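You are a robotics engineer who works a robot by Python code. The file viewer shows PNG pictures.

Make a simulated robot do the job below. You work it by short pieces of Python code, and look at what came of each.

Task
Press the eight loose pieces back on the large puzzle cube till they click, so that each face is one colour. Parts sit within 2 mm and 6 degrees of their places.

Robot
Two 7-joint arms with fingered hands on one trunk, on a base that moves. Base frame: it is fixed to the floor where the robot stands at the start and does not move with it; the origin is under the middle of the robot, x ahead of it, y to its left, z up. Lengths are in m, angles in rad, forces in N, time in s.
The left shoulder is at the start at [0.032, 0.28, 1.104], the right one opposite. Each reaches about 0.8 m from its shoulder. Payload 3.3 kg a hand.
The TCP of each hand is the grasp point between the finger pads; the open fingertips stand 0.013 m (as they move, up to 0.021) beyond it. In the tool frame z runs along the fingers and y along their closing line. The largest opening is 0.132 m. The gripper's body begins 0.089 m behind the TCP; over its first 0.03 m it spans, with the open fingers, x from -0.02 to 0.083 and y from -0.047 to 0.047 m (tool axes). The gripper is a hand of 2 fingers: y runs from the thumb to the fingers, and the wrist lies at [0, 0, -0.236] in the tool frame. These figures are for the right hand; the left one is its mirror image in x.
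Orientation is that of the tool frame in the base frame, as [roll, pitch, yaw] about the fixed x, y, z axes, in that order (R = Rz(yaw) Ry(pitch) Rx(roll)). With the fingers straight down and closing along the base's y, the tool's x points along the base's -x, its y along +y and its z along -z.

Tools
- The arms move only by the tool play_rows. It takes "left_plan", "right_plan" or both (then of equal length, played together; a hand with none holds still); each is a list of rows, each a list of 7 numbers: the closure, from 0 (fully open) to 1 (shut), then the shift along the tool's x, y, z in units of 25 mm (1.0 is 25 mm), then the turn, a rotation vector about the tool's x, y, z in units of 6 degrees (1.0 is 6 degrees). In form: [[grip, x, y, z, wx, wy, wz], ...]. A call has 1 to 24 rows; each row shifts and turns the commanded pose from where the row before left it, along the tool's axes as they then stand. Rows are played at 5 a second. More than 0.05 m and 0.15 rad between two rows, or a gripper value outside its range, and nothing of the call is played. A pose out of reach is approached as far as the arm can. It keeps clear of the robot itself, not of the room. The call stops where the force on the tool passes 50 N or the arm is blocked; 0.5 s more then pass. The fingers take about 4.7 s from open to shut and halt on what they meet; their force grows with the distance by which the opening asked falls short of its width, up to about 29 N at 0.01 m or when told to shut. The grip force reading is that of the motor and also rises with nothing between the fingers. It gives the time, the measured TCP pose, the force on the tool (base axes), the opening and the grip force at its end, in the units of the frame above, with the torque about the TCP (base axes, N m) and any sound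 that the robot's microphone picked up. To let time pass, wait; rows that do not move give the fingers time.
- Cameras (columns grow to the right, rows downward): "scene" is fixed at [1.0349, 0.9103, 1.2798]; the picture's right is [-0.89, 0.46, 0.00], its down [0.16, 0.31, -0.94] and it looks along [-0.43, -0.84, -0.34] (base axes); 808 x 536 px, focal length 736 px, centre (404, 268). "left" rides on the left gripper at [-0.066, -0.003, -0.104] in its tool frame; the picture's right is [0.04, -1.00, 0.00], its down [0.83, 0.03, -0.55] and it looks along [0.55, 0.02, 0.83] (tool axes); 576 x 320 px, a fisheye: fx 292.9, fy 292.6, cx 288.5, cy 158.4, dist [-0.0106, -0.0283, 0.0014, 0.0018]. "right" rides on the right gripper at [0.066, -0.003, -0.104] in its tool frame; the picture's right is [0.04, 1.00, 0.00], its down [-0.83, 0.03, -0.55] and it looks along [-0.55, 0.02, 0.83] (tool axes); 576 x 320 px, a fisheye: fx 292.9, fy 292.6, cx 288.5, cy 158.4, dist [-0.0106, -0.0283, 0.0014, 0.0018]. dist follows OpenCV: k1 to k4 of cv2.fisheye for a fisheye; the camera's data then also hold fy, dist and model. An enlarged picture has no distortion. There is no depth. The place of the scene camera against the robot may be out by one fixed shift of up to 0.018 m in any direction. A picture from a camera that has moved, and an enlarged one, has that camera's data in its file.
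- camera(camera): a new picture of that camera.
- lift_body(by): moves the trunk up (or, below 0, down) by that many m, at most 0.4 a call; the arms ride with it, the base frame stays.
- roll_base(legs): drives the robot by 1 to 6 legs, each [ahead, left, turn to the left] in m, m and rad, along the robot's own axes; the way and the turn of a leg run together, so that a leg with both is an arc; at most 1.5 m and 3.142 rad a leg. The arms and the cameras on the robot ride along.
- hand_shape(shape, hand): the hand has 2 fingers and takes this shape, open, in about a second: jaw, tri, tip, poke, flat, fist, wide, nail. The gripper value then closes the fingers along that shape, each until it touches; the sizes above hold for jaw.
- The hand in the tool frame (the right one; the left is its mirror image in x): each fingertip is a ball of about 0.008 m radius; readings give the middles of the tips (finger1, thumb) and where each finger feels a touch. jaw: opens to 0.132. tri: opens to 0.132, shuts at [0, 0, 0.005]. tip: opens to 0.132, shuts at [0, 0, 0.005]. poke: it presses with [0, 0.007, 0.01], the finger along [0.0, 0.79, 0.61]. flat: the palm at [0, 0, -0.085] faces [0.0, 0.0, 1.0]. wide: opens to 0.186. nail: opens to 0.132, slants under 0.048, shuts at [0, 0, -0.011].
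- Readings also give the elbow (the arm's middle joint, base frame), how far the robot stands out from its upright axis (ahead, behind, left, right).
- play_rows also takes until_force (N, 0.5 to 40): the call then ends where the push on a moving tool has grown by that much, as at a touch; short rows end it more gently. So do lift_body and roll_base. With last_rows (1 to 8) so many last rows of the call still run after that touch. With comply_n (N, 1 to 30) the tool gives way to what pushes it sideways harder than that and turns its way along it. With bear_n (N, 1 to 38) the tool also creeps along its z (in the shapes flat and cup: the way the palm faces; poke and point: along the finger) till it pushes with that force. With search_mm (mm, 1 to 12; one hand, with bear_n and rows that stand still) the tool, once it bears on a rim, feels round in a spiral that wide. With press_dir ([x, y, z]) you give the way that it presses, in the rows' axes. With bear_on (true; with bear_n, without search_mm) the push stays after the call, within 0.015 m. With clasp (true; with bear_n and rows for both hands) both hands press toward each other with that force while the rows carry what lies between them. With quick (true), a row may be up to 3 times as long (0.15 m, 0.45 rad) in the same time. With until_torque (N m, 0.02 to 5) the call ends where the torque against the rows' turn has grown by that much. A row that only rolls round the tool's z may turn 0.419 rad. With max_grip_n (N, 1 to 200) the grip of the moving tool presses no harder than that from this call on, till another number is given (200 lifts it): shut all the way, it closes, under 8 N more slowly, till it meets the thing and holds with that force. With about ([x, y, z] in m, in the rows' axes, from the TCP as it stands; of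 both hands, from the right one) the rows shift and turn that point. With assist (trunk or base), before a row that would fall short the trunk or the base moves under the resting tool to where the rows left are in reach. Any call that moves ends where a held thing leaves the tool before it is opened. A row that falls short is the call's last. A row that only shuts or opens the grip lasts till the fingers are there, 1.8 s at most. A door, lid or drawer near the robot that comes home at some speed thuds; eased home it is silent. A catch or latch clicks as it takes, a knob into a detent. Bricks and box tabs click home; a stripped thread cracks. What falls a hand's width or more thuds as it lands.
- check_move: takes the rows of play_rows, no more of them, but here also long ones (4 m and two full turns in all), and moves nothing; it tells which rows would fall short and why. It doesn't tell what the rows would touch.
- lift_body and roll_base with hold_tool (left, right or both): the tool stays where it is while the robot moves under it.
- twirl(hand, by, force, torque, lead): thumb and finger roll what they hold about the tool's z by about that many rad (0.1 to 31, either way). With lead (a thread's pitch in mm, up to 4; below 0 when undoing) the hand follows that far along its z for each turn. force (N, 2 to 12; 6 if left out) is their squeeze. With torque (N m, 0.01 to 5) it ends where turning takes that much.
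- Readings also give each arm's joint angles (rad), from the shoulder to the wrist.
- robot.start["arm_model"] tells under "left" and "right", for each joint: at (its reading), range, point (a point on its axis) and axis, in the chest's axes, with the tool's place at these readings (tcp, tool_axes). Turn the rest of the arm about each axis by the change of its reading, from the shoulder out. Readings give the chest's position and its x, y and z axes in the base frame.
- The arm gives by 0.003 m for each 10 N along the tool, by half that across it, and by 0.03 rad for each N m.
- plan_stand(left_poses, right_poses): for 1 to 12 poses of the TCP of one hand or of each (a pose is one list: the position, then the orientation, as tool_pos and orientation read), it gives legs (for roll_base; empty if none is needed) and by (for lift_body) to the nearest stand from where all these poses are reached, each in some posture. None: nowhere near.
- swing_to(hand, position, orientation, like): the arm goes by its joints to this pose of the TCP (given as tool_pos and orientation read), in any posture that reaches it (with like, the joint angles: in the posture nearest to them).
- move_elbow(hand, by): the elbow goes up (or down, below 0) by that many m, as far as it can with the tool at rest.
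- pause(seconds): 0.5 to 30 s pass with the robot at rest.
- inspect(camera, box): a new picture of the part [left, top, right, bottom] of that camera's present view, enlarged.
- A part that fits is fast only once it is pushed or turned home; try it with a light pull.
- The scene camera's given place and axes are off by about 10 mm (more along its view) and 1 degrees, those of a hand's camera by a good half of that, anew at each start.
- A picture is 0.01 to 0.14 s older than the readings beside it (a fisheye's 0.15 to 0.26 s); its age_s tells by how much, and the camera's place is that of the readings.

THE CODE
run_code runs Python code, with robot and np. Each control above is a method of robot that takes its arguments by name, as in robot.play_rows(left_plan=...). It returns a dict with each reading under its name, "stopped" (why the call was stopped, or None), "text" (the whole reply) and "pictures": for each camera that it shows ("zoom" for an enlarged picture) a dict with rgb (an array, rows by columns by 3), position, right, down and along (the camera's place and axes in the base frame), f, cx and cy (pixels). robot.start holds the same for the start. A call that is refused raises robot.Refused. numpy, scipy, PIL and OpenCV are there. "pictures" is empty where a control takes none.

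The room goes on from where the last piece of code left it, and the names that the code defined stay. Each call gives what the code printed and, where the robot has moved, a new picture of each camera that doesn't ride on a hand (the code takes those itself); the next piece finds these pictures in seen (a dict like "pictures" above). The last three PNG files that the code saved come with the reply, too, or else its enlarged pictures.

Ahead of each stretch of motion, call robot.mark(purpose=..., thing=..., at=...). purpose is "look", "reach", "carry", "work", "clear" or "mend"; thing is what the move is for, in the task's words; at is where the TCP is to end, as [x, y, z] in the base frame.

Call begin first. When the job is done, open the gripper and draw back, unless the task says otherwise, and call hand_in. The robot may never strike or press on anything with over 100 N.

Request:
begin()

```text
The code runs in /workdir/runs/start0.
t: 0.0
left_tool_pos: [0.3767, 0.1622, 1.0604]
left_orientation: [3.141, -0.002, 3.141]
left_contact_force: [-0.2, -0.2, 0.2]
left_torque: [-0.01, -0.02, 0.04]
left_grip_width: 0.1318
left_grip_force: 0.1
left_shape: jaw
left_fingertips: [[-0.0001, 0.0743, 0.005], [0.0002, -0.0751, 0.005]]
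left_joint angles: [2.571, 0.19, -1.993, 1.524, -1.461, 0.922, -1.962]
left_elbow: [0.212, 0.3093, 1.3328]
right_tool_pos: [0.3769, -0.1586, 1.0496]
right_orientation: [3.141, -0.002, 3.141]
right_contact_force: [0.5, 0.2, -0.6]
right_torque: [-0.03, -0.01, -0.04]
right_grip_width: 0.1319
right_grip_force: 0.1
right_shape: jaw
right_fingertips: [[0.0001, 0.074, 0.0053], [-0.0006, -0.0738, 0.0045]]
right_joint angles: [2.531, 0.199, -1.957, 1.545, -1.461, 0.878, 1.216]
right_elbow: [0.2199, -0.3131, 1.327]
trunk travel left (down, up): [-0.386, 0.375]
robot x, y, heading: [-0.003, 0.0026, 0.001]
stands out: [0.467, 0.28, 0.377, 0.379]
chest position: [0.0165, -0.0013, 1.1046]
chest axes: [[0.9981, 0.0, -0.0619], [0.0, 1.0, 0.0], [0.0619, 0.0, 0.9981]]
at 0 s; pictures: scene
```

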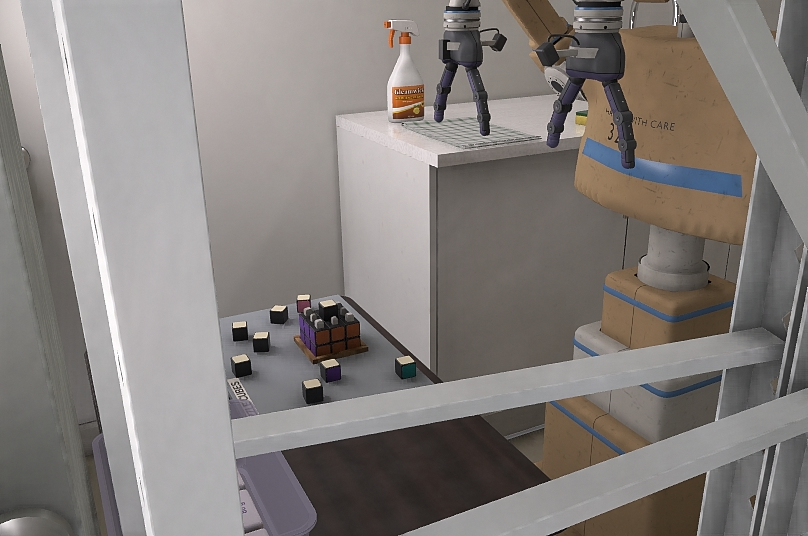

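```python
from PIL import Image
import json
print(robot.start.keys())
print(robot.start["arm_model"])
r=robot.inspect(camera="scene", box=[220,270,430,410])
z=r['pictures']['zoom']
print({k:v for k,v in z.items() if k!='rgb'}, z['rgb'].shape)
Image.fromarray(z['rgb']).save('z0.png')
for c in ['left','right']:
    r=robot.camera(camera=c)
    p=r['pictures'][c]
    print({k:v for k,v in p.items() if k!='rgb'})
    Image.fromarray(p['rgb']).resize((1152,640),Image.LANCZOS).save(c+'0.png')
```

```text
dict_keys(['stopped', 'text', 't', 'left_tool_pos', 'left_orientation', 'left_contact_force', 'left_torque', 'left_grip_width', 'left_grip_force', 'left_shape', 'left_fingertips', 'left_joint angles', 'left_elbow', 'right_tool_pos', 'right_orientation', 'right_contact_force', 'right_torque', 'right_grip_width', 'right_grip_force', 'right_shape', 'right_fingertips', 'right_joint angles', 'right_elbow', 'trunk travel left (down, up)', 'robot x, y, heading', 'stands out', 'chest position', 'chest axes', 'pictures', 'arm_model'])
{'left': {'at': [2.57087, 0.18972, -1.99334, 1.52437, -1.46136, 0.92153, -1.96105], 'range': [[-1.15192, 2.96706], [-0.40143, 2.56563], [-2.56563, 2.56563], [0.03491, 2.51327], [-1.46608, 1.46608], [-2.00713, 2.00713], [-3.00197, 3.00197]], 'point': [[0.0158, 0.2142, 0.0008], [0.0158, 0.2802, 0.0008], [0.0619, 0.2967, 0.0731], [0.1819, 0.3098, 0.2399], [0.2878, 0.1409, 0.2561], [0.3425, 0.1624, 0.2168], [0.3461, 0.1624, 0.1619]], 'axis': [[0.0, -1.0, 0.0], [-0.8435, 0.0, 0.5371], [-0.5275, -0.1886, -0.8284], [0.7278, 0.4027, -0.5551], [-0.5066, -0.23, -0.8309], [-0.3801, 0.9246, -0.0242], [-0.0644, -0.0004, 0.9979]], 'slides': [False, False, False, False, False, False, False], 'tcp': [0.3577, 0.1624, -0.0191], 'tool_axes': [[-0.9979, -0.0005, -0.0644], [-0.0005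, 1.0, 0.0003], [0.0644, 0.0004, -0.9979]]}, 'right': {'at': [2.5302, 0.19862, -1.95582, 1.54427, -1.46119, 0.8772, 1.21667], 'range': [[-1.15192, 2.96706], [-0.40143, 2.56563], [-2.56563, 2.56563], [0.03491, 2.51327], [-1.46608, 1.46608], [-2.00713, 2.00713], [-3.00197, 3.00197]], 'point': [[0.0158, -0.2142, 0.0008], [0.0158, -0.2802, 0.0008], [0.0648, -0.2975, 0.0711], [0.1906, -0.3119, 0.2333], [0.2907, -0.1394, 0.2476], [0.3446, -0.1583, 0.2058], [0.3481, -0.1584, 0.1509]], 'axis': [[0.0, -1.0, 0.0], [0.8209, 0.0, -0.571], [0.5598, -0.1973, 0.8048], [-0.7185, 0.3682, 0.5901], [0.5487, -0.2213, 0.8062], [0.3463, 0.9379, 0.0217], [0.0645, -0.0007, -0.9979]], 'slides': [False, False, False, False, False, False, False], 'tcp': [0.3598, -0.1585, -0.0301], 'tool_axes': [[-0.9979, 0.0002, -0.0645], [0.0002, 1.0, -0.0007], [0.0645, -0.0007, -0.9979]]}}
{'position': array([1.0349, 0.9103, 1.2798]), 'right': array([-0.89 ,  0.456,  0.   ]), 'down': array([ 0.1566,  0.3056, -0.9392]), 'along': array([-0.4283, -0.8358, -0.3434]), 'f': 2819.1, 'cx': 706.5, 'cy': -7.7, 'age_s': 0.038} (536, 808, 3)
{'position': array([0.4428, 0.1582, 1.1636]), 'right': array([-3.970e-02, -9.992e-01, -8.000e-04]), 'down': array([-0.8317,  0.0325,  0.5543]), 'along': array([-0.5538,  0.0227, -0.8323]), 'f': 292.9, 'cx': 288.5, 'cy': 158.4, 'fy': 292.6, 'dist': array([-0.0106, -0.0283,  0.0014,  0.0018]), 'model': 'fisheye', 'age_s': 0.259}
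{'position': array([ 0.3113, -0.1607,  1.152 ]), 'right': array([-4.100e-02,  9.992e-01, -1.000e-04]), 'down': array([0.8333, 0.0342, 0.5519]), 'along': array([ 0.5514,  0.0225, -0.834 ]), 'f': 292.9, 'cx': 288.5, 'cy': 158.4, 'fy': 292.6, 'dist': array([-0.0106, -0.0283,  0.0014,  0.0018]), 'model': 'fisheye', 'age_s': 0.193}
at 0 s; pictures: z0.png, left0.png, right0.png
```

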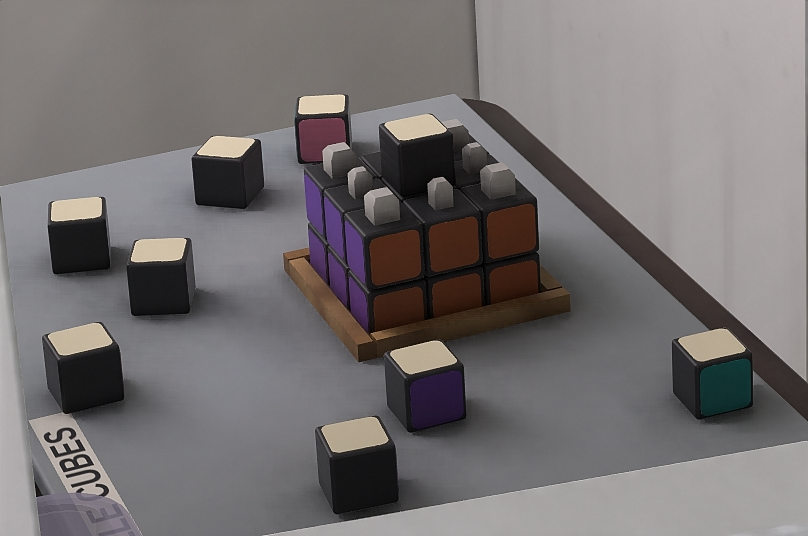

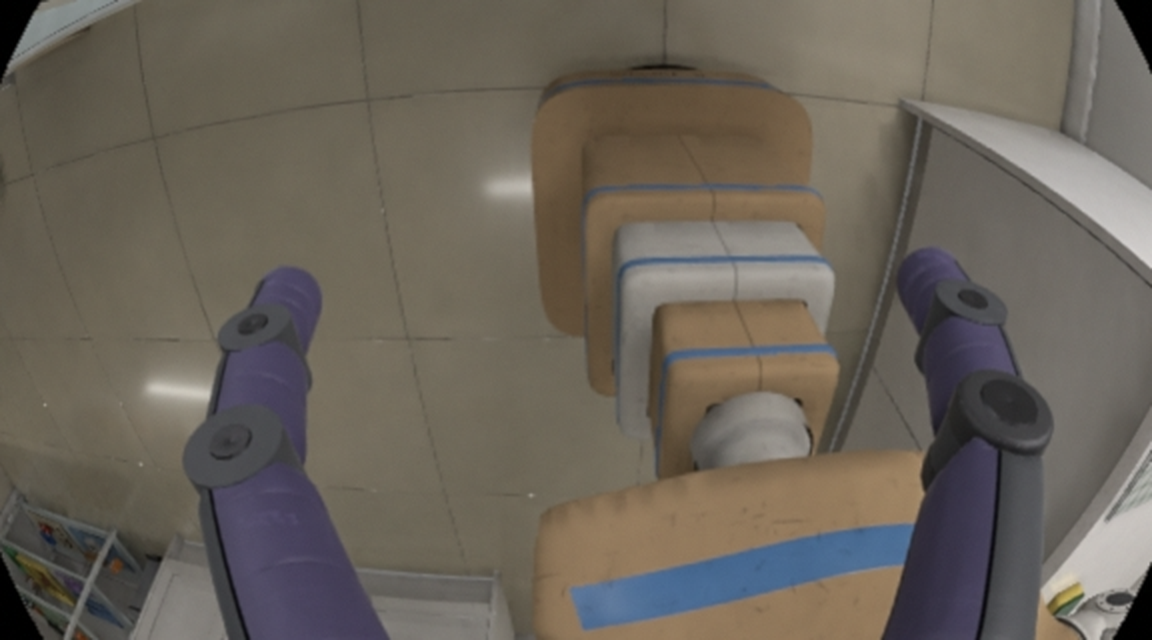

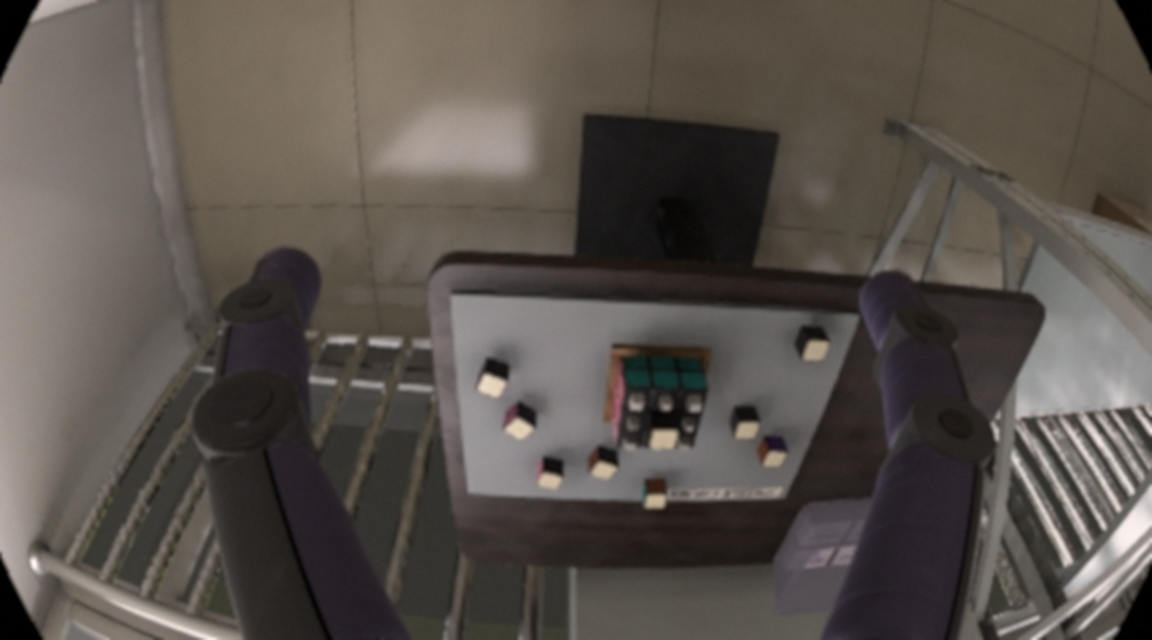

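```python
shots={}
def zoom(cam,box,name):
    r=robot.inspect(camera=cam, box=box)
    z=r['pictures']['zoom']
    shots[name]=z
    Image.fromarray(z['rgb']).save(name+'.png')
    print(name,{k:v for k,v in z.items() if k!='rgb'}, z['rgb'].shape)
    return z
zoom('right',[215,130,445,260],'r_all')
zoom('right',[290,160,380,235],'r_cube')
zoom('scene',[270,280,405,370],'s_cube')
```

```text
r_all {'position': array([ 0.3113, -0.1607,  1.152 ]), 'right': array([-4.100e-02,  9.992e-01, -1.000e-04]), 'down': array([0.8333, 0.0342, 0.5519]), 'along': array([ 0.5514,  0.0225, -0.834 ]), 'f': 642.1, 'cx': 172.2, 'cy': 191.5, 'age_s': 0.193} (576, 576, 3)
r_cube {'position': array([ 0.3113, -0.1607,  1.152 ]), 'right': array([-4.100e-02,  9.992e-01, -1.000e-04]), 'down': array([0.8333, 0.0342, 0.5519]), 'along': array([ 0.5514,  0.0225, -0.834 ]), 'f': 1762.8, 'cx': -9.1, 'cy': 37.7, 'age_s': 0.193} (576, 576, 3)
s_cube {'position': array([1.0349, 0.9103, 1.2798]), 'right': array([-0.89 ,  0.456,  0.   ]), 'down': array([ 0.1566,  0.3056, -0.9392]), 'along': array([-0.4283, -0.8358, -0.3434]), 'f': 4385.2, 'cx': 800.0, 'cy': -71.5, 'age_s': 0.038} (536, 808, 3)
at 0 s; pictures: r_all.png, r_cube.png, s_cube.png
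```

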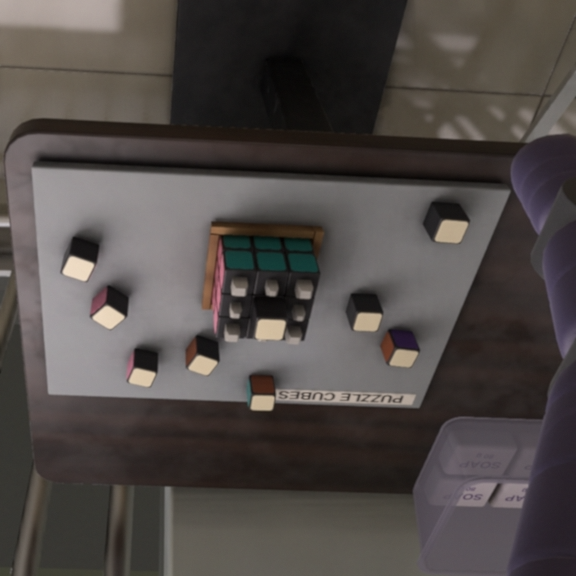

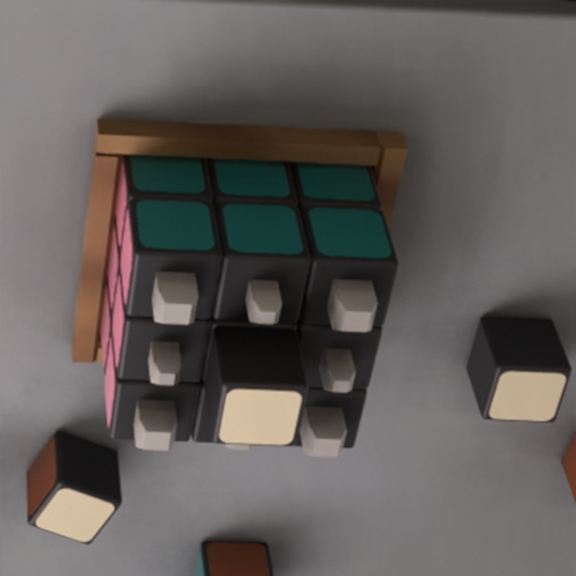

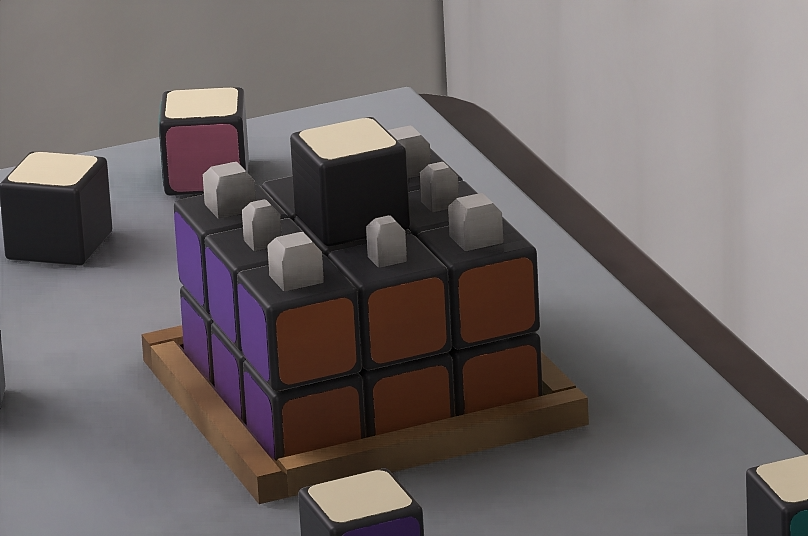

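```python
import cv2
from scipy.spatial.transform import Rotation as Rot
from scipy.optimize import least_squares
np.set_printoptions(precision=4,suppress=True,linewidth=160)
shots['z0']=z
def ray(p,u,v):
    d=p['along']+p['right']*(u-p['cx'])/p['f']+p['down']*(v-p['cy'])/p['f']
    return np.array(p['position']),d/np.linalg.norm(d)
def tri(rays):
    A=np.zeros((3,3));b=np.zeros(3)
    for o,d in rays:
        M=np.eye(3)-np.outer(d,d);A+=M;b+=M@o
    X=np.linalg.solve(A,b)
    return X,[np.linalg.norm(np.cross(X-o,d)) for o,d in rays]
pr=dict(A=(79,265),B=(107,314),C=(143,375),D=(202,362),E=(262,402),F=(367,320),G=(403,356),H=(450,231),O=(270,328))
ps=dict(A=(322,104),B=(226,147),C=(77,208),D=(160,250),E=(79,339),F=(424,358),G=(355,435),H=(711,345),O=(415,128))
for k in pr:
    print(k,*tri([ray(shots['r_all'],*pr[k]),ray(shots['z0'],*ps[k])]))
zoom('right',[230,170,320,255],'r_l')
zoom('right',[345,155,425,240],'r_r')
zoom('scene',[215,285,335,385],'s_l')
```

```text
A [ 0.6395 -0.2249  0.7817] [np.float64(0.012697949419718973), np.float64(0.012697949419718824)]
B [ 0.6926 -0.2043  0.7786] [np.float64(0.012229444900657116), np.float64(0.012229444900657218)]
C [ 0.7683 -0.1738  0.7762] [np.float64(0.012559343900108317), np.float64(0.012559343900108292)]
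D [ 0.7483 -0.1225  0.7755] [np.float64(0.011248928721633224), np.float64(0.011248928721633196)]
E [ 0.7993 -0.0634  0.7742] [np.float64(0.010165682764058064), np.float64(0.010165682764058303)]
F [0.6867 0.0095 0.7762] [np.float64(0.007697327475965697), np.float64(0.007697327475965507)]
G [0.73   0.0504 0.7741] [np.float64(0.0076951333829735555), np.float64(0.007695133382973942)]
H [0.5876 0.0501 0.7798] [np.float64(0.004259515441601553), np.float64(0.004259515441601391)]
O [ 0.6505 -0.082   0.8278] [np.float64(0.010150825790954285), np.float64(0.010150825790954667)]
r_l {'position': array([ 0.3113, -0.1607,  1.152 ]), 'right': array([-0.041 ,  0.9992, -0.0001]), 'down': array([0.8333, 0.0342, 0.5519]), 'along': array([ 0.5514,  0.0225, -0.834 ]), 'f': 1782.9, 'cx': 375.6, 'cy': -58.3, 'age_s': 0.193} (576, 576, 3)
r_r {'position': array([ 0.3113, -0.1607,  1.152 ]), 'right': array([-0.041 ,  0.9992, -0.0001]), 'down': array([0.8333, 0.0342, 0.5519]), 'along': array([ 0.5514,  0.0225, -0.834 ]), 'f': 1765.2, 'cx': -345.3, 'cy': 23.5, 'age_s': 0.193} (576, 576, 3)
s_l {'position': array([1.0349, 0.9103, 1.2798]), 'right': array([-0.89 ,  0.456,  0.   ]), 'down': array([ 0.1566,  0.3056, -0.9392]), 'along': array([-0.4283, -0.8358, -0.3434]), 'f': 3946.7, 'cx': 1095.4, 'cy': -91.1, 'age_s': 0.038} (536, 808, 3)
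at 0 s; pictures: r_l.png, r_r.png, s_l.png
```

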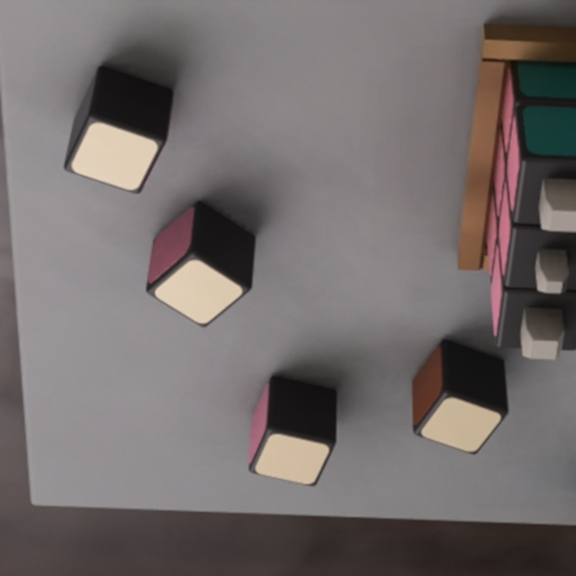

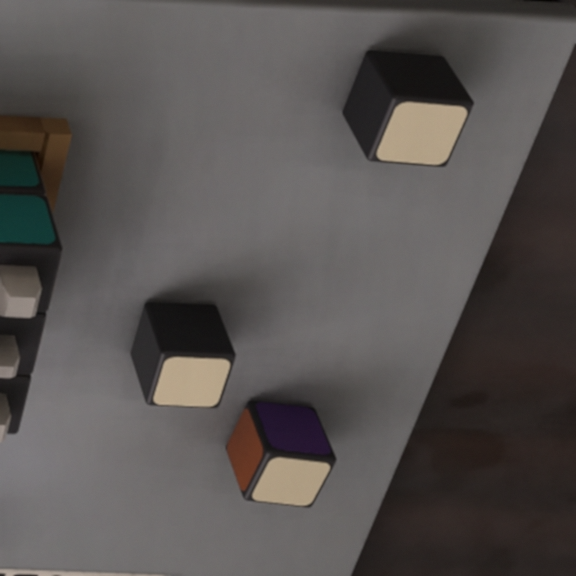

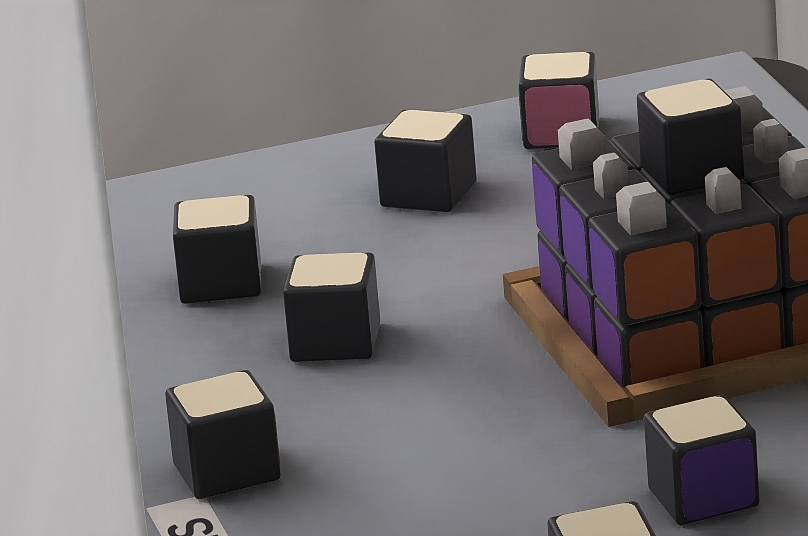

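```python
zoom('scene',[520,40,680,180],'s_lh')
zoom('right',[80,100,200,220],'r_f1')
zoom('left',[230,10,450,230],'l_body')
```

```text
s_lh {'position': array([1.0349, 0.9103, 1.2798]), 'right': array([-0.89 ,  0.456,  0.   ]), 'down': array([ 0.1566,  0.3056, -0.9392]), 'along': array([-0.4283, -0.8358, -0.3434]), 'f': 2819.1, 'cx': -346.4, 'cy': 872.9, 'age_s': 0.038} (536, 808, 3)
r_f1 {'position': array([ 0.3113, -0.1607,  1.152 ]), 'right': array([-0.041 ,  0.9992, -0.0001]), 'down': array([0.8333, 0.0342, 0.5519]), 'along': array([ 0.5514,  0.0225, -0.834 ]), 'f': 980.6, 'cx': 881.7, 'cy': 280.5, 'age_s': 0.193} (576, 576, 3)
l_body {'position': array([0.4428, 0.1582, 1.1636]), 'right': array([-0.0397, -0.9992, -0.0008]), 'down': array([-0.8317,  0.0325,  0.5543]), 'along': array([-0.5538,  0.0227, -0.8323]), 'f': 621.6, 'cx': 139.6, 'cy': 400.3, 'age_s': 0.259} (576, 576, 3)
at 0 s; pictures: s_lh.png, r_f1.png, l_body.png
```

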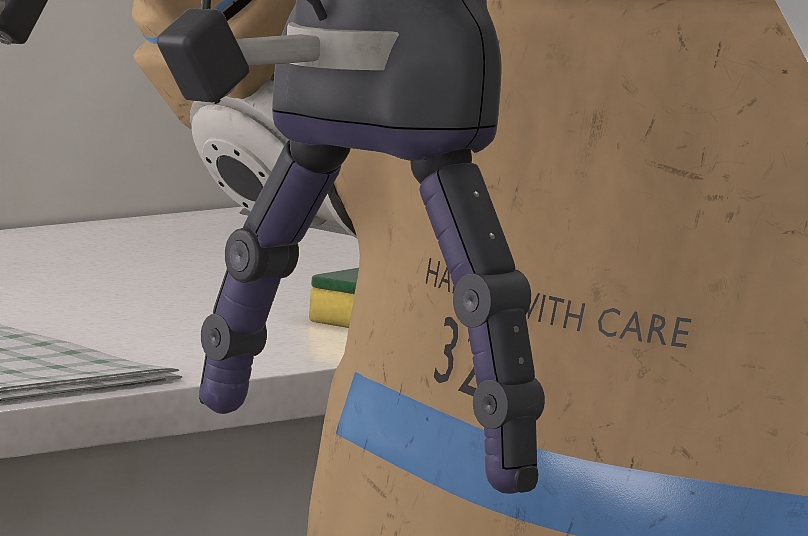

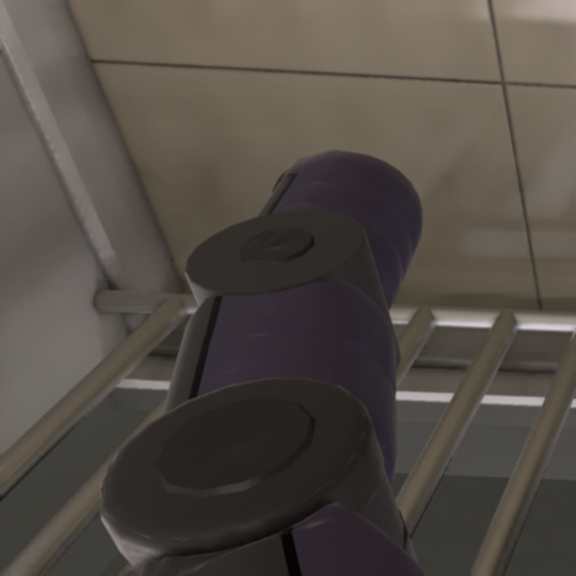

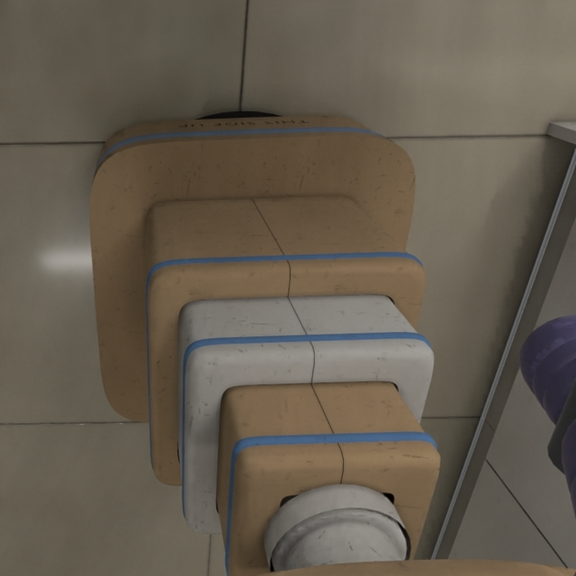

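```python
def onz(p,u,v,z):
    o,d=ray(p,u,v); return o+d*(z-o[2])/d[2]
p=shots['r_all']
for n,(u,v,zz) in dict(tableedge1=(30,133,.745),tableedge2=(500,155,.745),mat1=(33,167,.75),mat2=(508,190,.75),mat3=(48,395,.75),far=(300,490,.745)).items(): print(n,onz(p,u,v,zz))
p=zoom('right',[250,20,470,160],'r_foot')
p=shots['l_body']
for zz in (0.1,0.2,0.3): print('base front',zz,onz(p,245,113,zz), onz(p,245,135,zz))
for zz in (0.5,0.6,0.7,0.8): print(zz,onz(p,290,262,zz),onz(p,312,345,zz),onz(p,343,447,zz))
AM=robot.start['arm_model']
def fk_chest(hand,q):
    m=AM[hand];R=np.eye(3);t=np.zeros(3);pts=[]
    for a,pt,q0,qi in zip(m['axis'],m['point'],m['at'],q):
        a=np.array(a)/np.linalg.norm(a);pt=np.array(pt)
        pts.append(R@pt+t)
        Ri=Rot.from_rotvec(a*(qi-q0)).as_matrix()
        t=R@(pt-Ri@pt)+t;R=R@Ri
    return R@np.array(m['tcp'])+t,R@np.array(m['tool_axes']).T,np.array(pts)
print(fk_chest('right',np.zeros(7)))
s=robot.start
Rc=np.array(s['chest axes']).T
tp,Rt,_=fk_chest('right',s['right_joint angles'])
print(Rc@tp+s['chest position'],Rc@Rt)
print(s['right_tool_pos'],s['right_orientation'])
```

```text
tableedge1 [ 0.5343 -0.2536  0.745 ]
tableedge2 [0.5385 0.0889 0.745 ]
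mat1 [ 0.5598 -0.2526  0.75  ]
mat2 [0.5654 0.1016 0.75  ]
mat3 [ 0.8136 -0.2583  0.75  ]
far [0.9672 0.0065 0.745 ]
r_foot {'position': array([ 0.3113, -0.1607,  1.152 ]), 'right': array([-0.041 ,  0.9992, -0.0001]), 'down': array([0.8333, 0.0342, 0.5519]), 'along': array([ 0.5514,  0.0225, -0.834 ]), 'f': 605.5, 'cx': 86.8, 'cy': 472.5, 'age_s': 0.193} (576, 576, 3)
base front 0.1 [0.2707 0.0002 0.1   ] [ 0.2383 -0.0016  0.1   ]
base front 0.2 [0.2869 0.015  0.2   ] [0.2575 0.0134 0.2   ]
base front 0.3 [0.3031 0.0299 0.3   ] [0.2767 0.0285 0.3   ]
0.5 [0.1801 0.0011 0.5   ] [ 0.0734 -0.0354  0.5   ] [-0.0852 -0.095   0.5   ]
0.6 [0.2197 0.0248 0.6   ] [ 0.1291 -0.0063  0.6   ] [-0.0056 -0.0569  0.6   ]
0.7 [0.2593 0.0484 0.7   ] [0.1848 0.0229 0.7   ] [ 0.0739 -0.0187  0.7   ]
0.8 [0.2989 0.0721 0.8   ] [0.2404 0.0521 0.8   ] [0.1535 0.0194 0.8   ]
(array([ 0.0188, -0.2802, -0.7955]), array([[-0.0001,  1.    ,  0.0037],
       [ 1.    ,  0.0001,  0.0001],
       [ 0.0001,  0.0037, -1.    ]]), array([[ 0.0158, -0.2142,  0.0008],
       [ 0.0158, -0.2802,  0.0008],
       [ 0.016 , -0.2803, -0.0866],
       [ 0.0452, -0.2803, -0.2903],
       [ 0.0176, -0.2803, -0.4884],
       [ 0.0178, -0.2803, -0.5591],
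       [ 0.0181, -0.2802, -0.6142]]))
[ 0.3736 -0.1602  1.0523] [[-1.      0.      0.0022]
 [ 0.0001  1.     -0.0012]
 [-0.0022 -0.0012 -1.    ]]
[0.3769, -0.1586, 1.0496] [3.141, -0.002, 3.141]
at 0 s; pictures: r_foot.png
```

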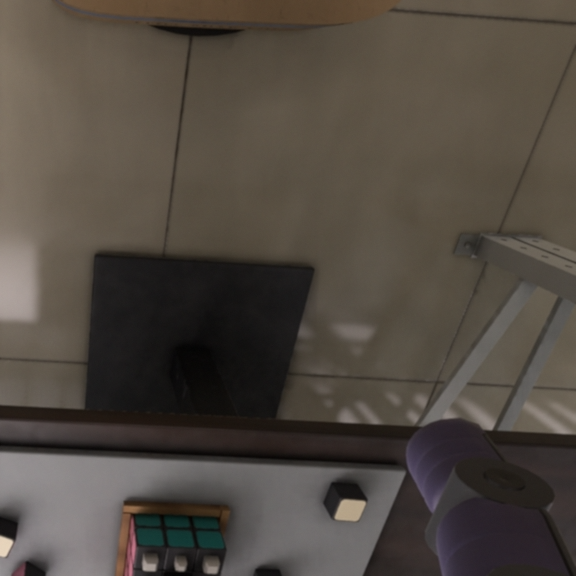

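```python
p=shots['r_foot']
for n,(u,v,zz) in dict(foot1=(97,255,.015),foot2=(312,268,.015),post=(470,245,0),base=(200,35,0.05),base2=(200,25,0.2)).items(): print(n,onz(p,u,v,zz))
P0={k:tri([ray(shots['r_all'],*pr[k]),ray(shots['z0'],*ps[k])])[0] for k in pr}
for k in pr: print(k,onz(shots['r_all'],*pr[k],0.777 if k!='O' else 0.837))
poses=[[P0[k][0],P0[k][1],0.775,np.pi,0,np.pi] for k in 'ABCDEFGH']+[[0.65,-0.08,0.9,np.pi,0,np.pi]]
r=robot.plan_stand(right_poses=poses);print(r['text'])
r=robot.plan_stand(left_poses=poses[5:],right_poses=poses[:5]+poses[-1:]);print(r['text'])
```

```text
foot1 [ 0.5882 -0.1309  0.015 ]
foot2 [0.5951 0.2656 0.015 ]
post [0.5462 0.5495 0.    ]
base [0.2591 0.0043 0.05  ]
base2 [ 0.256  -0.0196  0.2   ]
A [ 0.6289 -0.2184  0.777 ]
B [ 0.679 -0.198  0.777]
C [ 0.7501 -0.168   0.777 ]
D [ 0.7317 -0.1182  0.777 ]
E [ 0.7815 -0.0611  0.777 ]
F [0.677  0.0116 0.777 ]
G [0.7174 0.0507 0.777 ]
H [0.5855 0.0534 0.777 ]
O [ 0.6288 -0.0807  0.837 ]
legs: [[0.3, 0.075, 0.0], [0.0, 0.0, 0.262]]
by: 0.0
legs: None
by: None
at 0 s; pictures: scene
```

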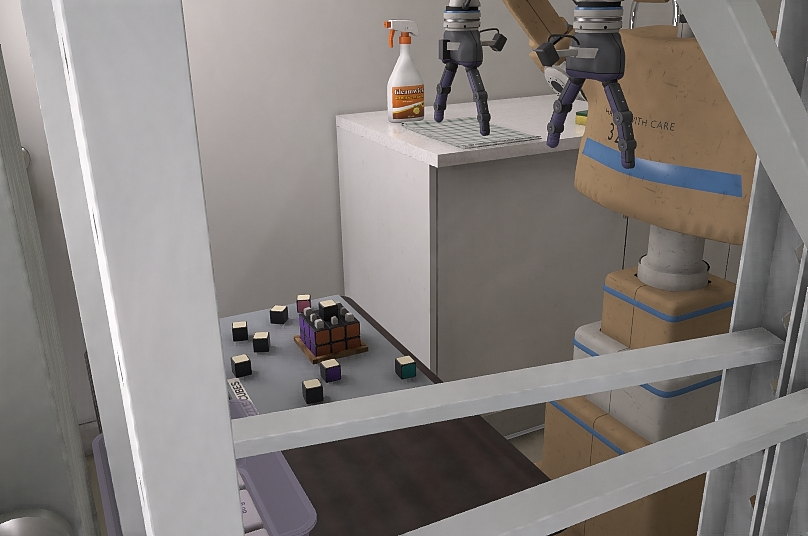

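```python
from scipy import ndimage as ndi
def proj(p,X):
    X=np.atleast_2d(X)-np.array(p['position'])
    c=np.stack([X@p['right'],X@p['down'],X@p['along']],1)
    if p.get('model')=='fisheye':
        r=np.hypot(c[:,0],c[:,1]);th=np.arctan2(r,c[:,2]);k=p['dist']
        td=th*(1+k[0]*th**2+k[1]*th**4+k[2]*th**6+k[3]*th**8)
        return np.stack([p['cx']+p['f']*td*c[:,0]/r,p['cy']+p['fy']*td*c[:,1]/r],1)
    return np.stack([p['cx']+p['f']*c[:,0]/c[:,2],p['cy']+p['f']*c[:,1]/c[:,2]],1)
def full(cam):
    return robot.camera(camera=cam)['pictures'][cam]
def zoom_at(cam,pf,X,half):
    u,v=proj(pf,X)[0];H,W=pf['rgb'].shape[:2]
    hw=half*(1.5 if cam=='scene' else 1)
    u=np.clip(u,hw,W-hw);v=np.clip(v,half,H-half)
    return robot.inspect(camera=cam,box=[int(u-hw),int(v-half),int(u+hw),int(v+half)])['pictures']['zoom']
def cream_mask(rgb):
    a=cv2.GaussianBlur(rgb,(0,0),1.0).astype(float)
    R,G,B=a[...,0],a[...,1],a[...,2]
    return (R>120)&(G>0.8*R)&(G<1.0*R+2)&(R-B>22)&(B>0.5*R)
def sticker(p,uv,maxd=60):
    m=ndi.binary_opening(cream_mask(p['rgb']),iterations=2)
    lab,n=ndi.label(m)
    if n==0: return None
    idx=np.arange(1,n+1);ar=ndi.sum(m,lab,idx);cs=np.array(ndi.center_of_mass(m,lab,idx))[:,::-1]
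    d=np.linalg.norm(cs-uv,axis=1)+1e4*(ar<200)
    i=np.argmin(d)
    if d[i]>maxd: return None
    mm=ndi.binary_fill_holes(lab==i+1).astype(np.uint8)
    c=max(cv2.findContours(mm,cv2.RETR_EXTERNAL,cv2.CHAIN_APPROX_NONE)[0],key=len)[:,0].astype(float)
    cs_=ndi.gaussian_filter1d(c,4,axis=0,mode='wrap')
    t=np.roll(cs_,-1,0)-np.roll(cs_,1,0);nrm=np.stack([t[:,1],-t[:,0]],1);nrm/=np.linalg.norm(nrm,axis=1)[:,None]
    if np.mean(np.sum(nrm*(cs_-cs[i]),1))<0:nrm=-nrm
    g=p['rgb'][...,:2].astype(float).mean(2)
    ss=np.arange(-5,5.01,0.25);out=[];H,W=g.shape
    for q,nn in list(zip(cs_,nrm))[::max(1,len(c)//80)]:
        if min(q[0],q[1],W-1-q[0],H-1-q[1])<7: continue
        pr_=ndi.map_coordinates(g,[q[1]+ss*nn[1],q[0]+ss*nn[0]],order=1)
        hi=pr_[:6].mean();lo=pr_[20:].min()
        if hi-lo<50: continue
        th=(hi+lo)/2;j=np.argmax(pr_<th)
        if j==0: continue
        s_=ss[j-1]+0.25*(pr_[j-1]-th)/(pr_[j-1]-pr_[j]);out.append(q+s_*nn)
    return np.array(out)
def camR(p):
    M=np.stack([p['right'],p['down'],p['along']],1);U,_,Vt=np.linalg.svd(M);return U@Vt
OBS=[]
def mkobs(cam,view,name,p,pts):
    return dict(cam=cam,view=view,name=name,pos=np.array(p['position']),R=camR(p),f=p['f'],n=np.c_[(pts[:,0]-p['cx'])/p['f'],(pts[:,1]-p['cy'])/p['f'],np.ones(len(pts))])
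def tile(p,pts,sz=260,pad=1.3):
    im=p['rgb'].copy();c=pts.mean(0);r=int(np.ptp(pts,axis=0).max()*pad)
    M=np.array([[sz/2/r,0,sz/2-c[0]*sz/2/r],[0,sz/2/r,sz/2-c[1]*sz/2/r]])
    t=cv2.warpAffine(im,M,(sz,sz),flags=cv2.INTER_CUBIC)
    for q in pts@M[:,:2].T+M[:,2]: cv2.circle(t,(int(round(q[0])),int(round(q[1]))),0,(255,0,0),-1)
    return t
def mosaic(ts,name,nc=5):
    ts=list(ts)
    while len(ts)%nc: ts.append(np.zeros_like(ts[0]))
    Image.fromarray(np.vstack([np.hstack(ts[i:i+nc]) for i in range(0,len(ts),nc)])).save(name)
for cam,src,uvs in (('scene','z0',ps),('right','r_all',pr)):
    pf=full(cam);ts=[]
    for k in uvs:
        o,d=ray(shots[src],*uvs[k]);X=o+d
        p=zoom_at(cam,pf,X,45 if cam=='scene' else 46)
        pts=sticker(p,proj(p,X)[0])
        if pts is None: print('miss',cam,k);continue
        OBS.append(mkobs(cam,0,k,p,pts));ts.append(tile(p,pts))
    mosaic(ts,cam+'_t.png')
```

```text
at 0 s; pictures: scene_t.png, right_t.png
```

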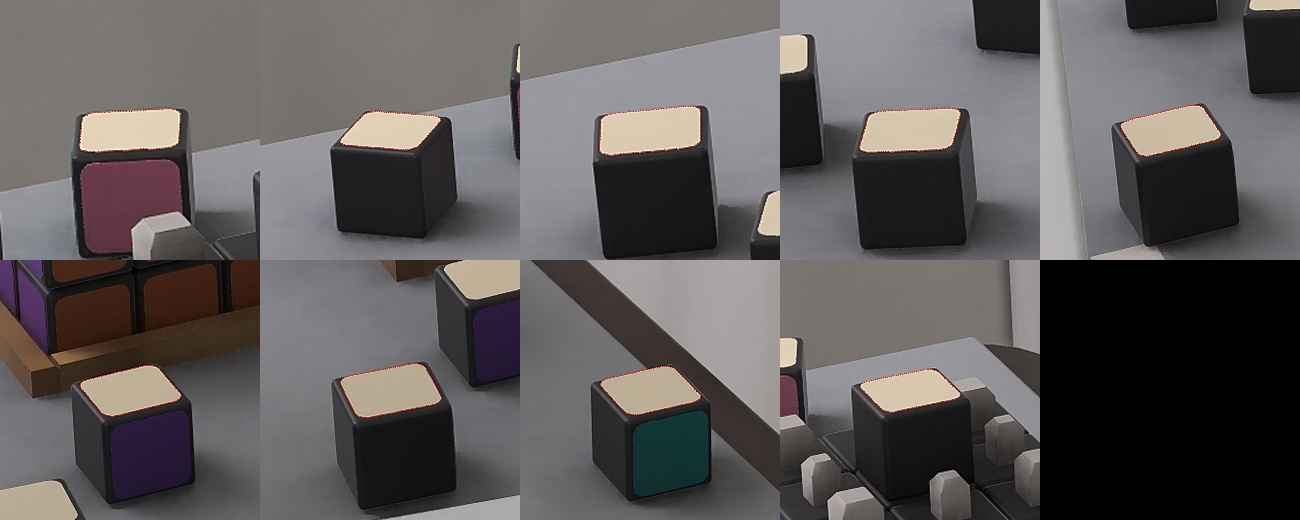

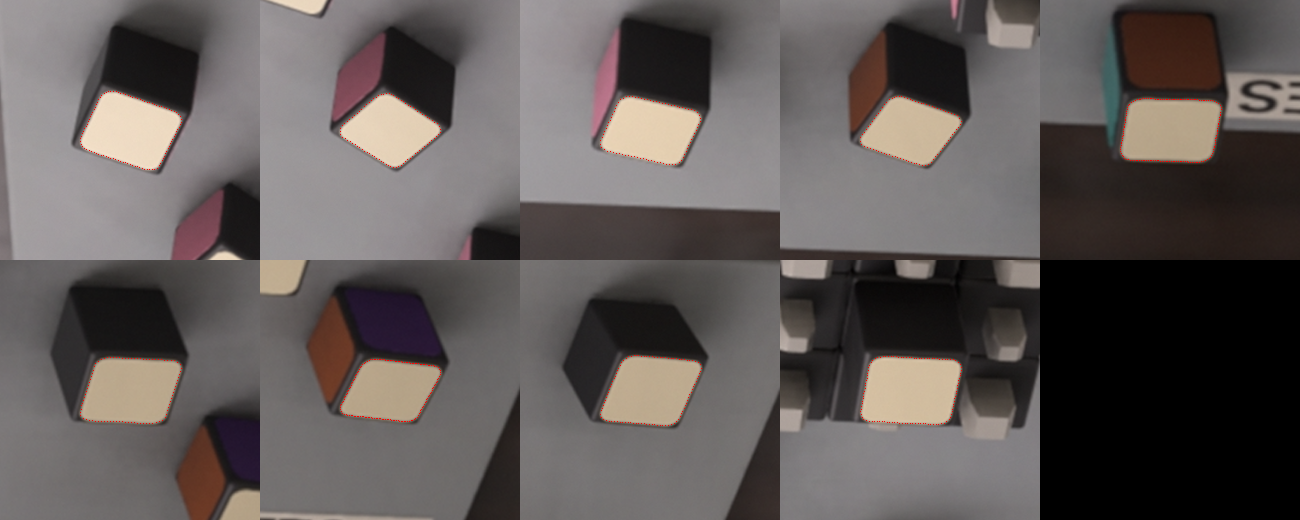

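```python
def sdf(P,x,y,yaw,h,rc):
    c,s=np.cos(yaw),np.sin(yaw);dx=P[:,0]-x;dy=P[:,1]-y
    q=np.abs(np.c_[c*dx+s*dy,-s*dx+c*dy])-(h-rc)
    return np.linalg.norm(np.maximum(q,0),axis=1)+np.minimum(q.max(1),0)-rc
def backz(o,R,n,z):
    d=n@R.T;return o+d*((z-o[2])/d[:,2])[:,None]
def pixres(ob,o,R,x,y,z,yaw,h,rc):
    n=ob['n'];e=1/ob['f']
    s0=sdf(backz(o,R,n,z),x,y,yaw,h,rc)
    s1=sdf(backz(o,R,n+[e,0,0],z),x,y,yaw,h,rc);s2=sdf(backz(o,R,n+[0,e,0],z),x,y,yaw,h,rc)
    return s0/np.maximum(np.hypot(s1-s0,s2-s0),1e-6)
class Par:
    def __init__(s): s.v={};s.sig={};s.mu={}
    def add(s,k,v,sig=None,mu=None):
        s.v[k]=np.atleast_1d(np.array(v,float));s.sig[k]=sig;s.mu[k]=s.v[k].copy() if mu is None else np.array(mu,float)
    def solve(s,fun,keys=None,**kw):
        keys=keys or list(s.v)
        def un(x):
            i=0
            for k in keys: n=len(s.v[k]);s.v[k]=x[i:i+n].copy();i+=n
        def f(x):
            un(x);return np.concatenate([fun(s.v)]+[(s.v[k]-s.mu[k])/s.sig[k] for k in keys if s.sig[k] is not None])
        r=least_squares(f,np.concatenate([s.v[k] for k in keys]),x_scale='jac',**kw);un(r.x)
        sd=np.sqrt(np.diag(np.linalg.pinv(r.jac.T@r.jac)));s.sd={};i=0
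        for k in keys: n=len(s.v[k]);s.sd[k]=sd[i:i+n];i+=n
        return r
B=Par()
for ob in OBS:
    if ob['cam']=='right':
        k=ob['name'];P=backz(ob['pos'],ob['R'],ob['n'],0.777 if k!='O' else 0.837)
        (cx,cy),(w,h),a=cv2.minAreaRect((P[:,:2]*1000).astype(np.float32))
        a=(a+45)%90-45;print(k,cx,cy,w,h,a);B.add(k,[cx/1e3,cy/1e3,np.radians(a)])
B.add('z',0.777);B.add('zO',0.837);B.add('st',[0.0125,0.003]);B.add('bias',[0,0],1.0)
B.add('c_scene',np.zeros(6),np.array([.014]*3+[.017]*3));B.add('c_right',np.zeros(6),np.array([.004]*3+[.008]*3))
def campose(ob,v):
    c=v['c_'+ob['cam']]
    o=ob['pos']+ob['R']@c[:3];R=ob['R']@Rot.from_rotvec(c[3:]).as_matrix()
    return o,R
def fun(v):
    out=[]
    for ob in OBS:
        o,R=campose(ob,v);k=ob['name'];x,y,yaw=v[k]
        out.append((pixres(ob,o,R,x,y,v['zO' if k=='O' else 'z'][0],yaw,*v['st'])-v['bias'][int(ob['cam']=='scene')])/1.0)
    return np.concatenate(out)
r=B.solve(fun)
print(np.std(fun(B.v)))
for k in B.v: print(k,B.v[k],B.sd[k])
pf=full('scene');ts=[]
for k in 'ABC':
    o,d=ray(shots['z0'],*ps[k]);p=zoom_at('scene',pf,o+d,45);pts=sticker(p,proj(p,o+d)[0])
    p['rgb']=(255*(p['rgb']/255.)**0.6).astype(np.uint8)
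    ts.append(tile(p,pts+[0,40],sz=450,pad=1.0))
mosaic(ts,'t.png',3)
```

```text
A 632.3212280273438 -219.3964385986328 19.921878814697266 19.777931213378906 -22.112564086914062
B 682.600341796875 -197.01683044433594 19.887746810913086 19.83332061767578 -40.091548919677734
C 753.4427490234375 -168.95379638671875 19.816328048706055 19.780521392822266 -16.344528198242188
D 735.5546875 -117.46929931640625 19.714488983154297 19.684349060058594 -24.15936279296875
E 782.5540771484375 -60.55781555175781 19.855297088623047 20.130327224731445 -0.18166351318359375
F 679.195556640625 12.389627456665039 19.74799346923828 19.788410186767578 -1.239013671875
G 720.1223754882812 51.78327941894531 19.72454833984375 19.79111671447754 -6.8584442138671875
H 585.82275390625 54.3912239074707 19.731340408325195 19.760324478149414 -3.478607177734375
O 630.1754760742188 -80.51590728759766 19.02972412109375 18.871326446533203 -1.3404388427734375
10.52618188768463
A [ 0.728  -0.4727 -0.7315] [0.0045 0.006  0.0017]
B [ 0.791  -0.4396 -0.8738] [0.0051 0.0057 0.0023]
C [ 0.8742 -0.3986 -0.8121] [0.006  0.0054 0.003 ]
D [ 0.8376 -0.3228 -0.591 ] [0.0057 0.0047 0.0026]
E [ 0.8718 -0.2496  0.1269] [0.0061 0.0042 0.0022]
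F [ 0.7356 -0.1462  0.23  ] [0.0047 0.0037 0.0023]
G [ 0.7707 -0.1092  0.5683] [0.0051 0.0036 0.0026]
H [ 0.6216 -0.0873 -0.0218] [0.0037 0.0036 0.0018]
O [ 0.6981 -0.233   0.7787] [0.0043 0.0041 0.0023]
z [0.6017] [0.0071]
zO [0.6878] [0.0063]
st [ 0.0073 -0.0222] [0.0001 0.0003]
bias [10.8164 40.7566] [0.1638 0.1155]
c_scene [ 0.0908  0.1441  0.0469  0.0283 -0.1631  0.0432] [0.0029 0.006  0.013  0.0003 0.0009 0.0006]
c_right [-0.0009  0.0162 -0.0017  0.1306 -0.3094 -0.1007] [0.0037 0.0016 0.0038 0.0007 0.002  0.0009]
at 0 s; pictures: t.png
```

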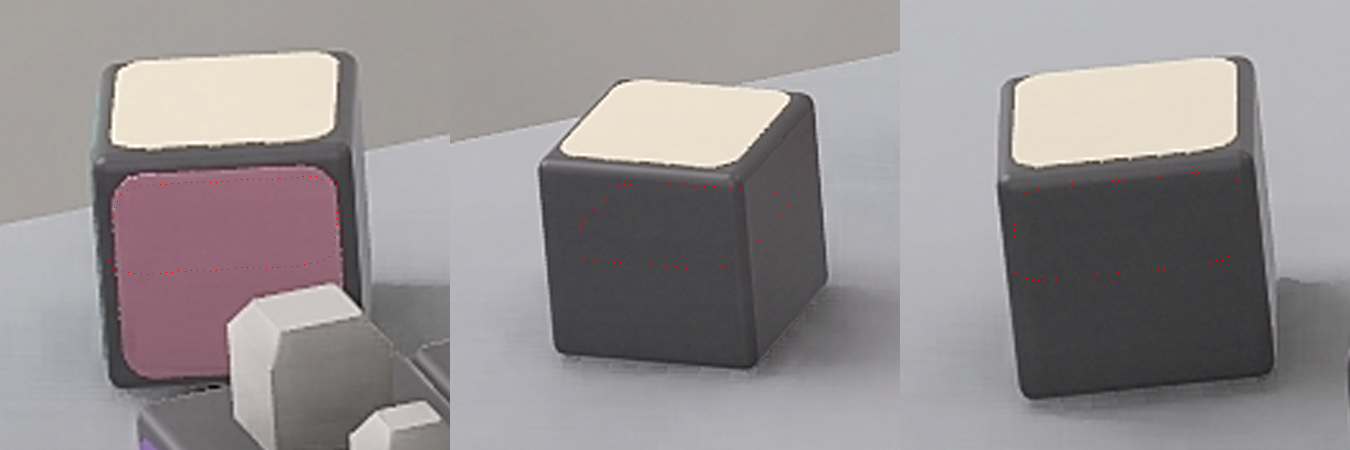

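```python
for k in B.v: B.v[k]=B.mu[k].copy()
B.v['st']=np.array([0.0102,0.003]);B.v['zO']=np.array([0.825])
def cen_res(v):
    out=[]
    for ob in OBS:
        o,R=campose(ob,v);k=ob['name'];X=np.r_[v[k][:2],v['zO' if k=='O' else 'z']]
        c=(X-o)@R;m=(ob['n'].max(0)+ob['n'].min(0))/2
        out.append((c[:2]/c[2]-m[:2])*ob['f']/2)
    return np.concatenate(out)
B.solve(cen_res);print(np.std(cen_res(B.v)))
r=B.solve(lambda v:fun(v)/1.5)
print(np.std(fun(B.v)))
for k in B.v: print(k,B.v[k],B.sd[k])
```

```text
code8:25: RuntimeWarning: invalid value encountered in sqrt
  sd=np.sqrt(np.diag(np.linalg.pinv(r.jac.T@r.jac)));s.sd={};i=0
0.10463872462047955
60.959696751091805
A [    0.6531    -0.2228 22219.7781] [0.     0.     0.0001]
B [    0.7066    -0.1992 14181.6028] [0.     0.     0.0001]
C [    0.7824    -0.1692 27329.6859] [0. 0. 0.]
D [   0.7634   -0.1146 8728.7342] [0. 0. 0.]
E [   0.8131   -0.0541 -587.3528] [0. 0. 0.]
F [    0.7029     0.0232 20367.1919] [0. 0. 0.]
G [     0.7463      0.065  -30600.4125] [0.     0.     0.0001]
H [  0.6034   0.0675 396.0484] [0. 0. 0.]
O [    0.665     -0.0719 -7698.3676] [0.     0.     0.0001]
z [0.7561] [0.]
zO [0.8057] [0.]
st [-8.8523e-02 -3.4266e+08] [nan  0.]
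bias [237.6885 230.5832] [0.0486 0.0495]
c_scene [ 0.0007  0.0123  0.0033 -0.0195 -0.0005  0.0164] [0. 0. 0. 0. 0. 0.]
c_right [-0.0001  0.0006 -0.0009 -0.0031  0.     -0.0009] [0. 0. 0. 0. 0. 0.]
at 0 s; pictures: none, as the robot has not moved
```

```python
for k in 'ABCDEFGHO': B.v[k][2]=B.mu[k][2]
B.v['st']=np.array([0.0104,0.003]);B.v['bias']=np.zeros(2)
r=B.solve(lambda v:fun(v)/1.5)
print(np.std(fun(B.v)))
for k in B.v: print(k,B.v[k],B.sd[k])
```

```text
0.22828750881356533
A [ 0.6542 -0.225  -0.3851] [0.0051 0.0046 0.0118]
B [ 0.7078 -0.2012 -0.6984] [0.0055 0.0047 0.0132]
C [ 0.7834 -0.1712 -0.2828] [0.0061 0.0048 0.013 ]
D [ 0.7643 -0.1163 -0.419 ] [0.0059 0.0046 0.0127]
E [ 0.8141 -0.0559  0.0025] [0.0063 0.0048 0.0114]
F [ 0.7037  0.022  -0.0183] [0.0054 0.0046 0.0118]
G [ 0.7471  0.0638 -0.1182] [0.0058 0.0048 0.0106]
H [ 0.6041  0.0666 -0.0599] [0.0048 0.0045 0.0114]
O [ 0.6659 -0.0732 -0.0186] [0.0051 0.0043 0.0114]
z [0.7535] [0.0061]
zO [0.8033] [0.0056]
st [0.0105 0.0032] [0.0001 0.0001]
bias [0.1206 0.0842] [0.132  0.1291]
c_scene [ 0.0031  0.0144  0.0035 -0.0196 -0.0035  0.018 ] [0.0084 0.0053 0.0135 0.0005 0.0058 0.0022]
c_right [-0.0002  0.0008 -0.0009 -0.0006 -0.003  -0.0011] [0.004  0.0039 0.0039 0.0011 0.0037 0.0051]
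at 0 s; pictures: none, as the robot has not moved
```

```python
def corr(p,cam,v=None):
    v=v or B.v
    o,R=campose(dict(cam=cam,pos=np.array(p['position']),R=camR(p)),v)
    q=dict(p);q.update(position=o,right=R[:,0],down=R[:,1],along=R[:,2]);return q
def Rz(a): return Rot.from_euler('z',a).as_matrix()
def boxedges(c,h,yaw):
    S=np.array([[i,j,k] for i in(-1,1) for j in(-1,1) for k in(-1,1)]);V=(S*h)@Rz(yaw).T+c
    return [(V[a],V[b]) for a in range(8) for b in range(a) if np.abs(S[a]-S[b]).sum()==2]
def overlay(p,edges,name,sc=2,crop=None):
    im=cv2.resize(p['rgb'],None,fx=sc,fy=sc,interpolation=cv2.INTER_CUBIC)
    for a,b in edges:
        q=(proj(p,np.array([a,b]))+0.5)*sc-0.5
        cv2.line(im,tuple((q[0]*16).astype(int).tolist()),tuple((q[1]*16).astype(int).tolist()),(0,255,0),1,cv2.LINE_AA,4)
    if crop: im=im[crop[1]*sc:crop[3]*sc,crop[0]*sc:crop[2]*sc]
    Image.fromarray(im).save(name)
a=0.025;O=np.r_[B.v['O'][:2],B.v['zO']];yo=B.v['O'][2]
E=boxedges(O-[0,0,a/2],np.ones(3)*a/2,yo)
for i,j,h in [(1,1,(5,5)),(0,1,(3,5)),(-1,1,(5,5)),(1,0,(5,3))]:
    E+=boxedges(O+Rz(yo)@[i*a,j*a,-a+0.006],np.r_[h,6]/1000,yo)
E+=boxedges(O-[0,0,2*a],np.array([1.5,1.5,1])*a,yo)
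overlay(corr(shots['s_cube'],'scene'),E,'t.png',3,[140,100,600,510])
overlay(corr(shots['r_cube'],'right'),E,'t2.png',3,[60,100,420,470])
```

```text
at 0 s; pictures: t.png, t2.png
```

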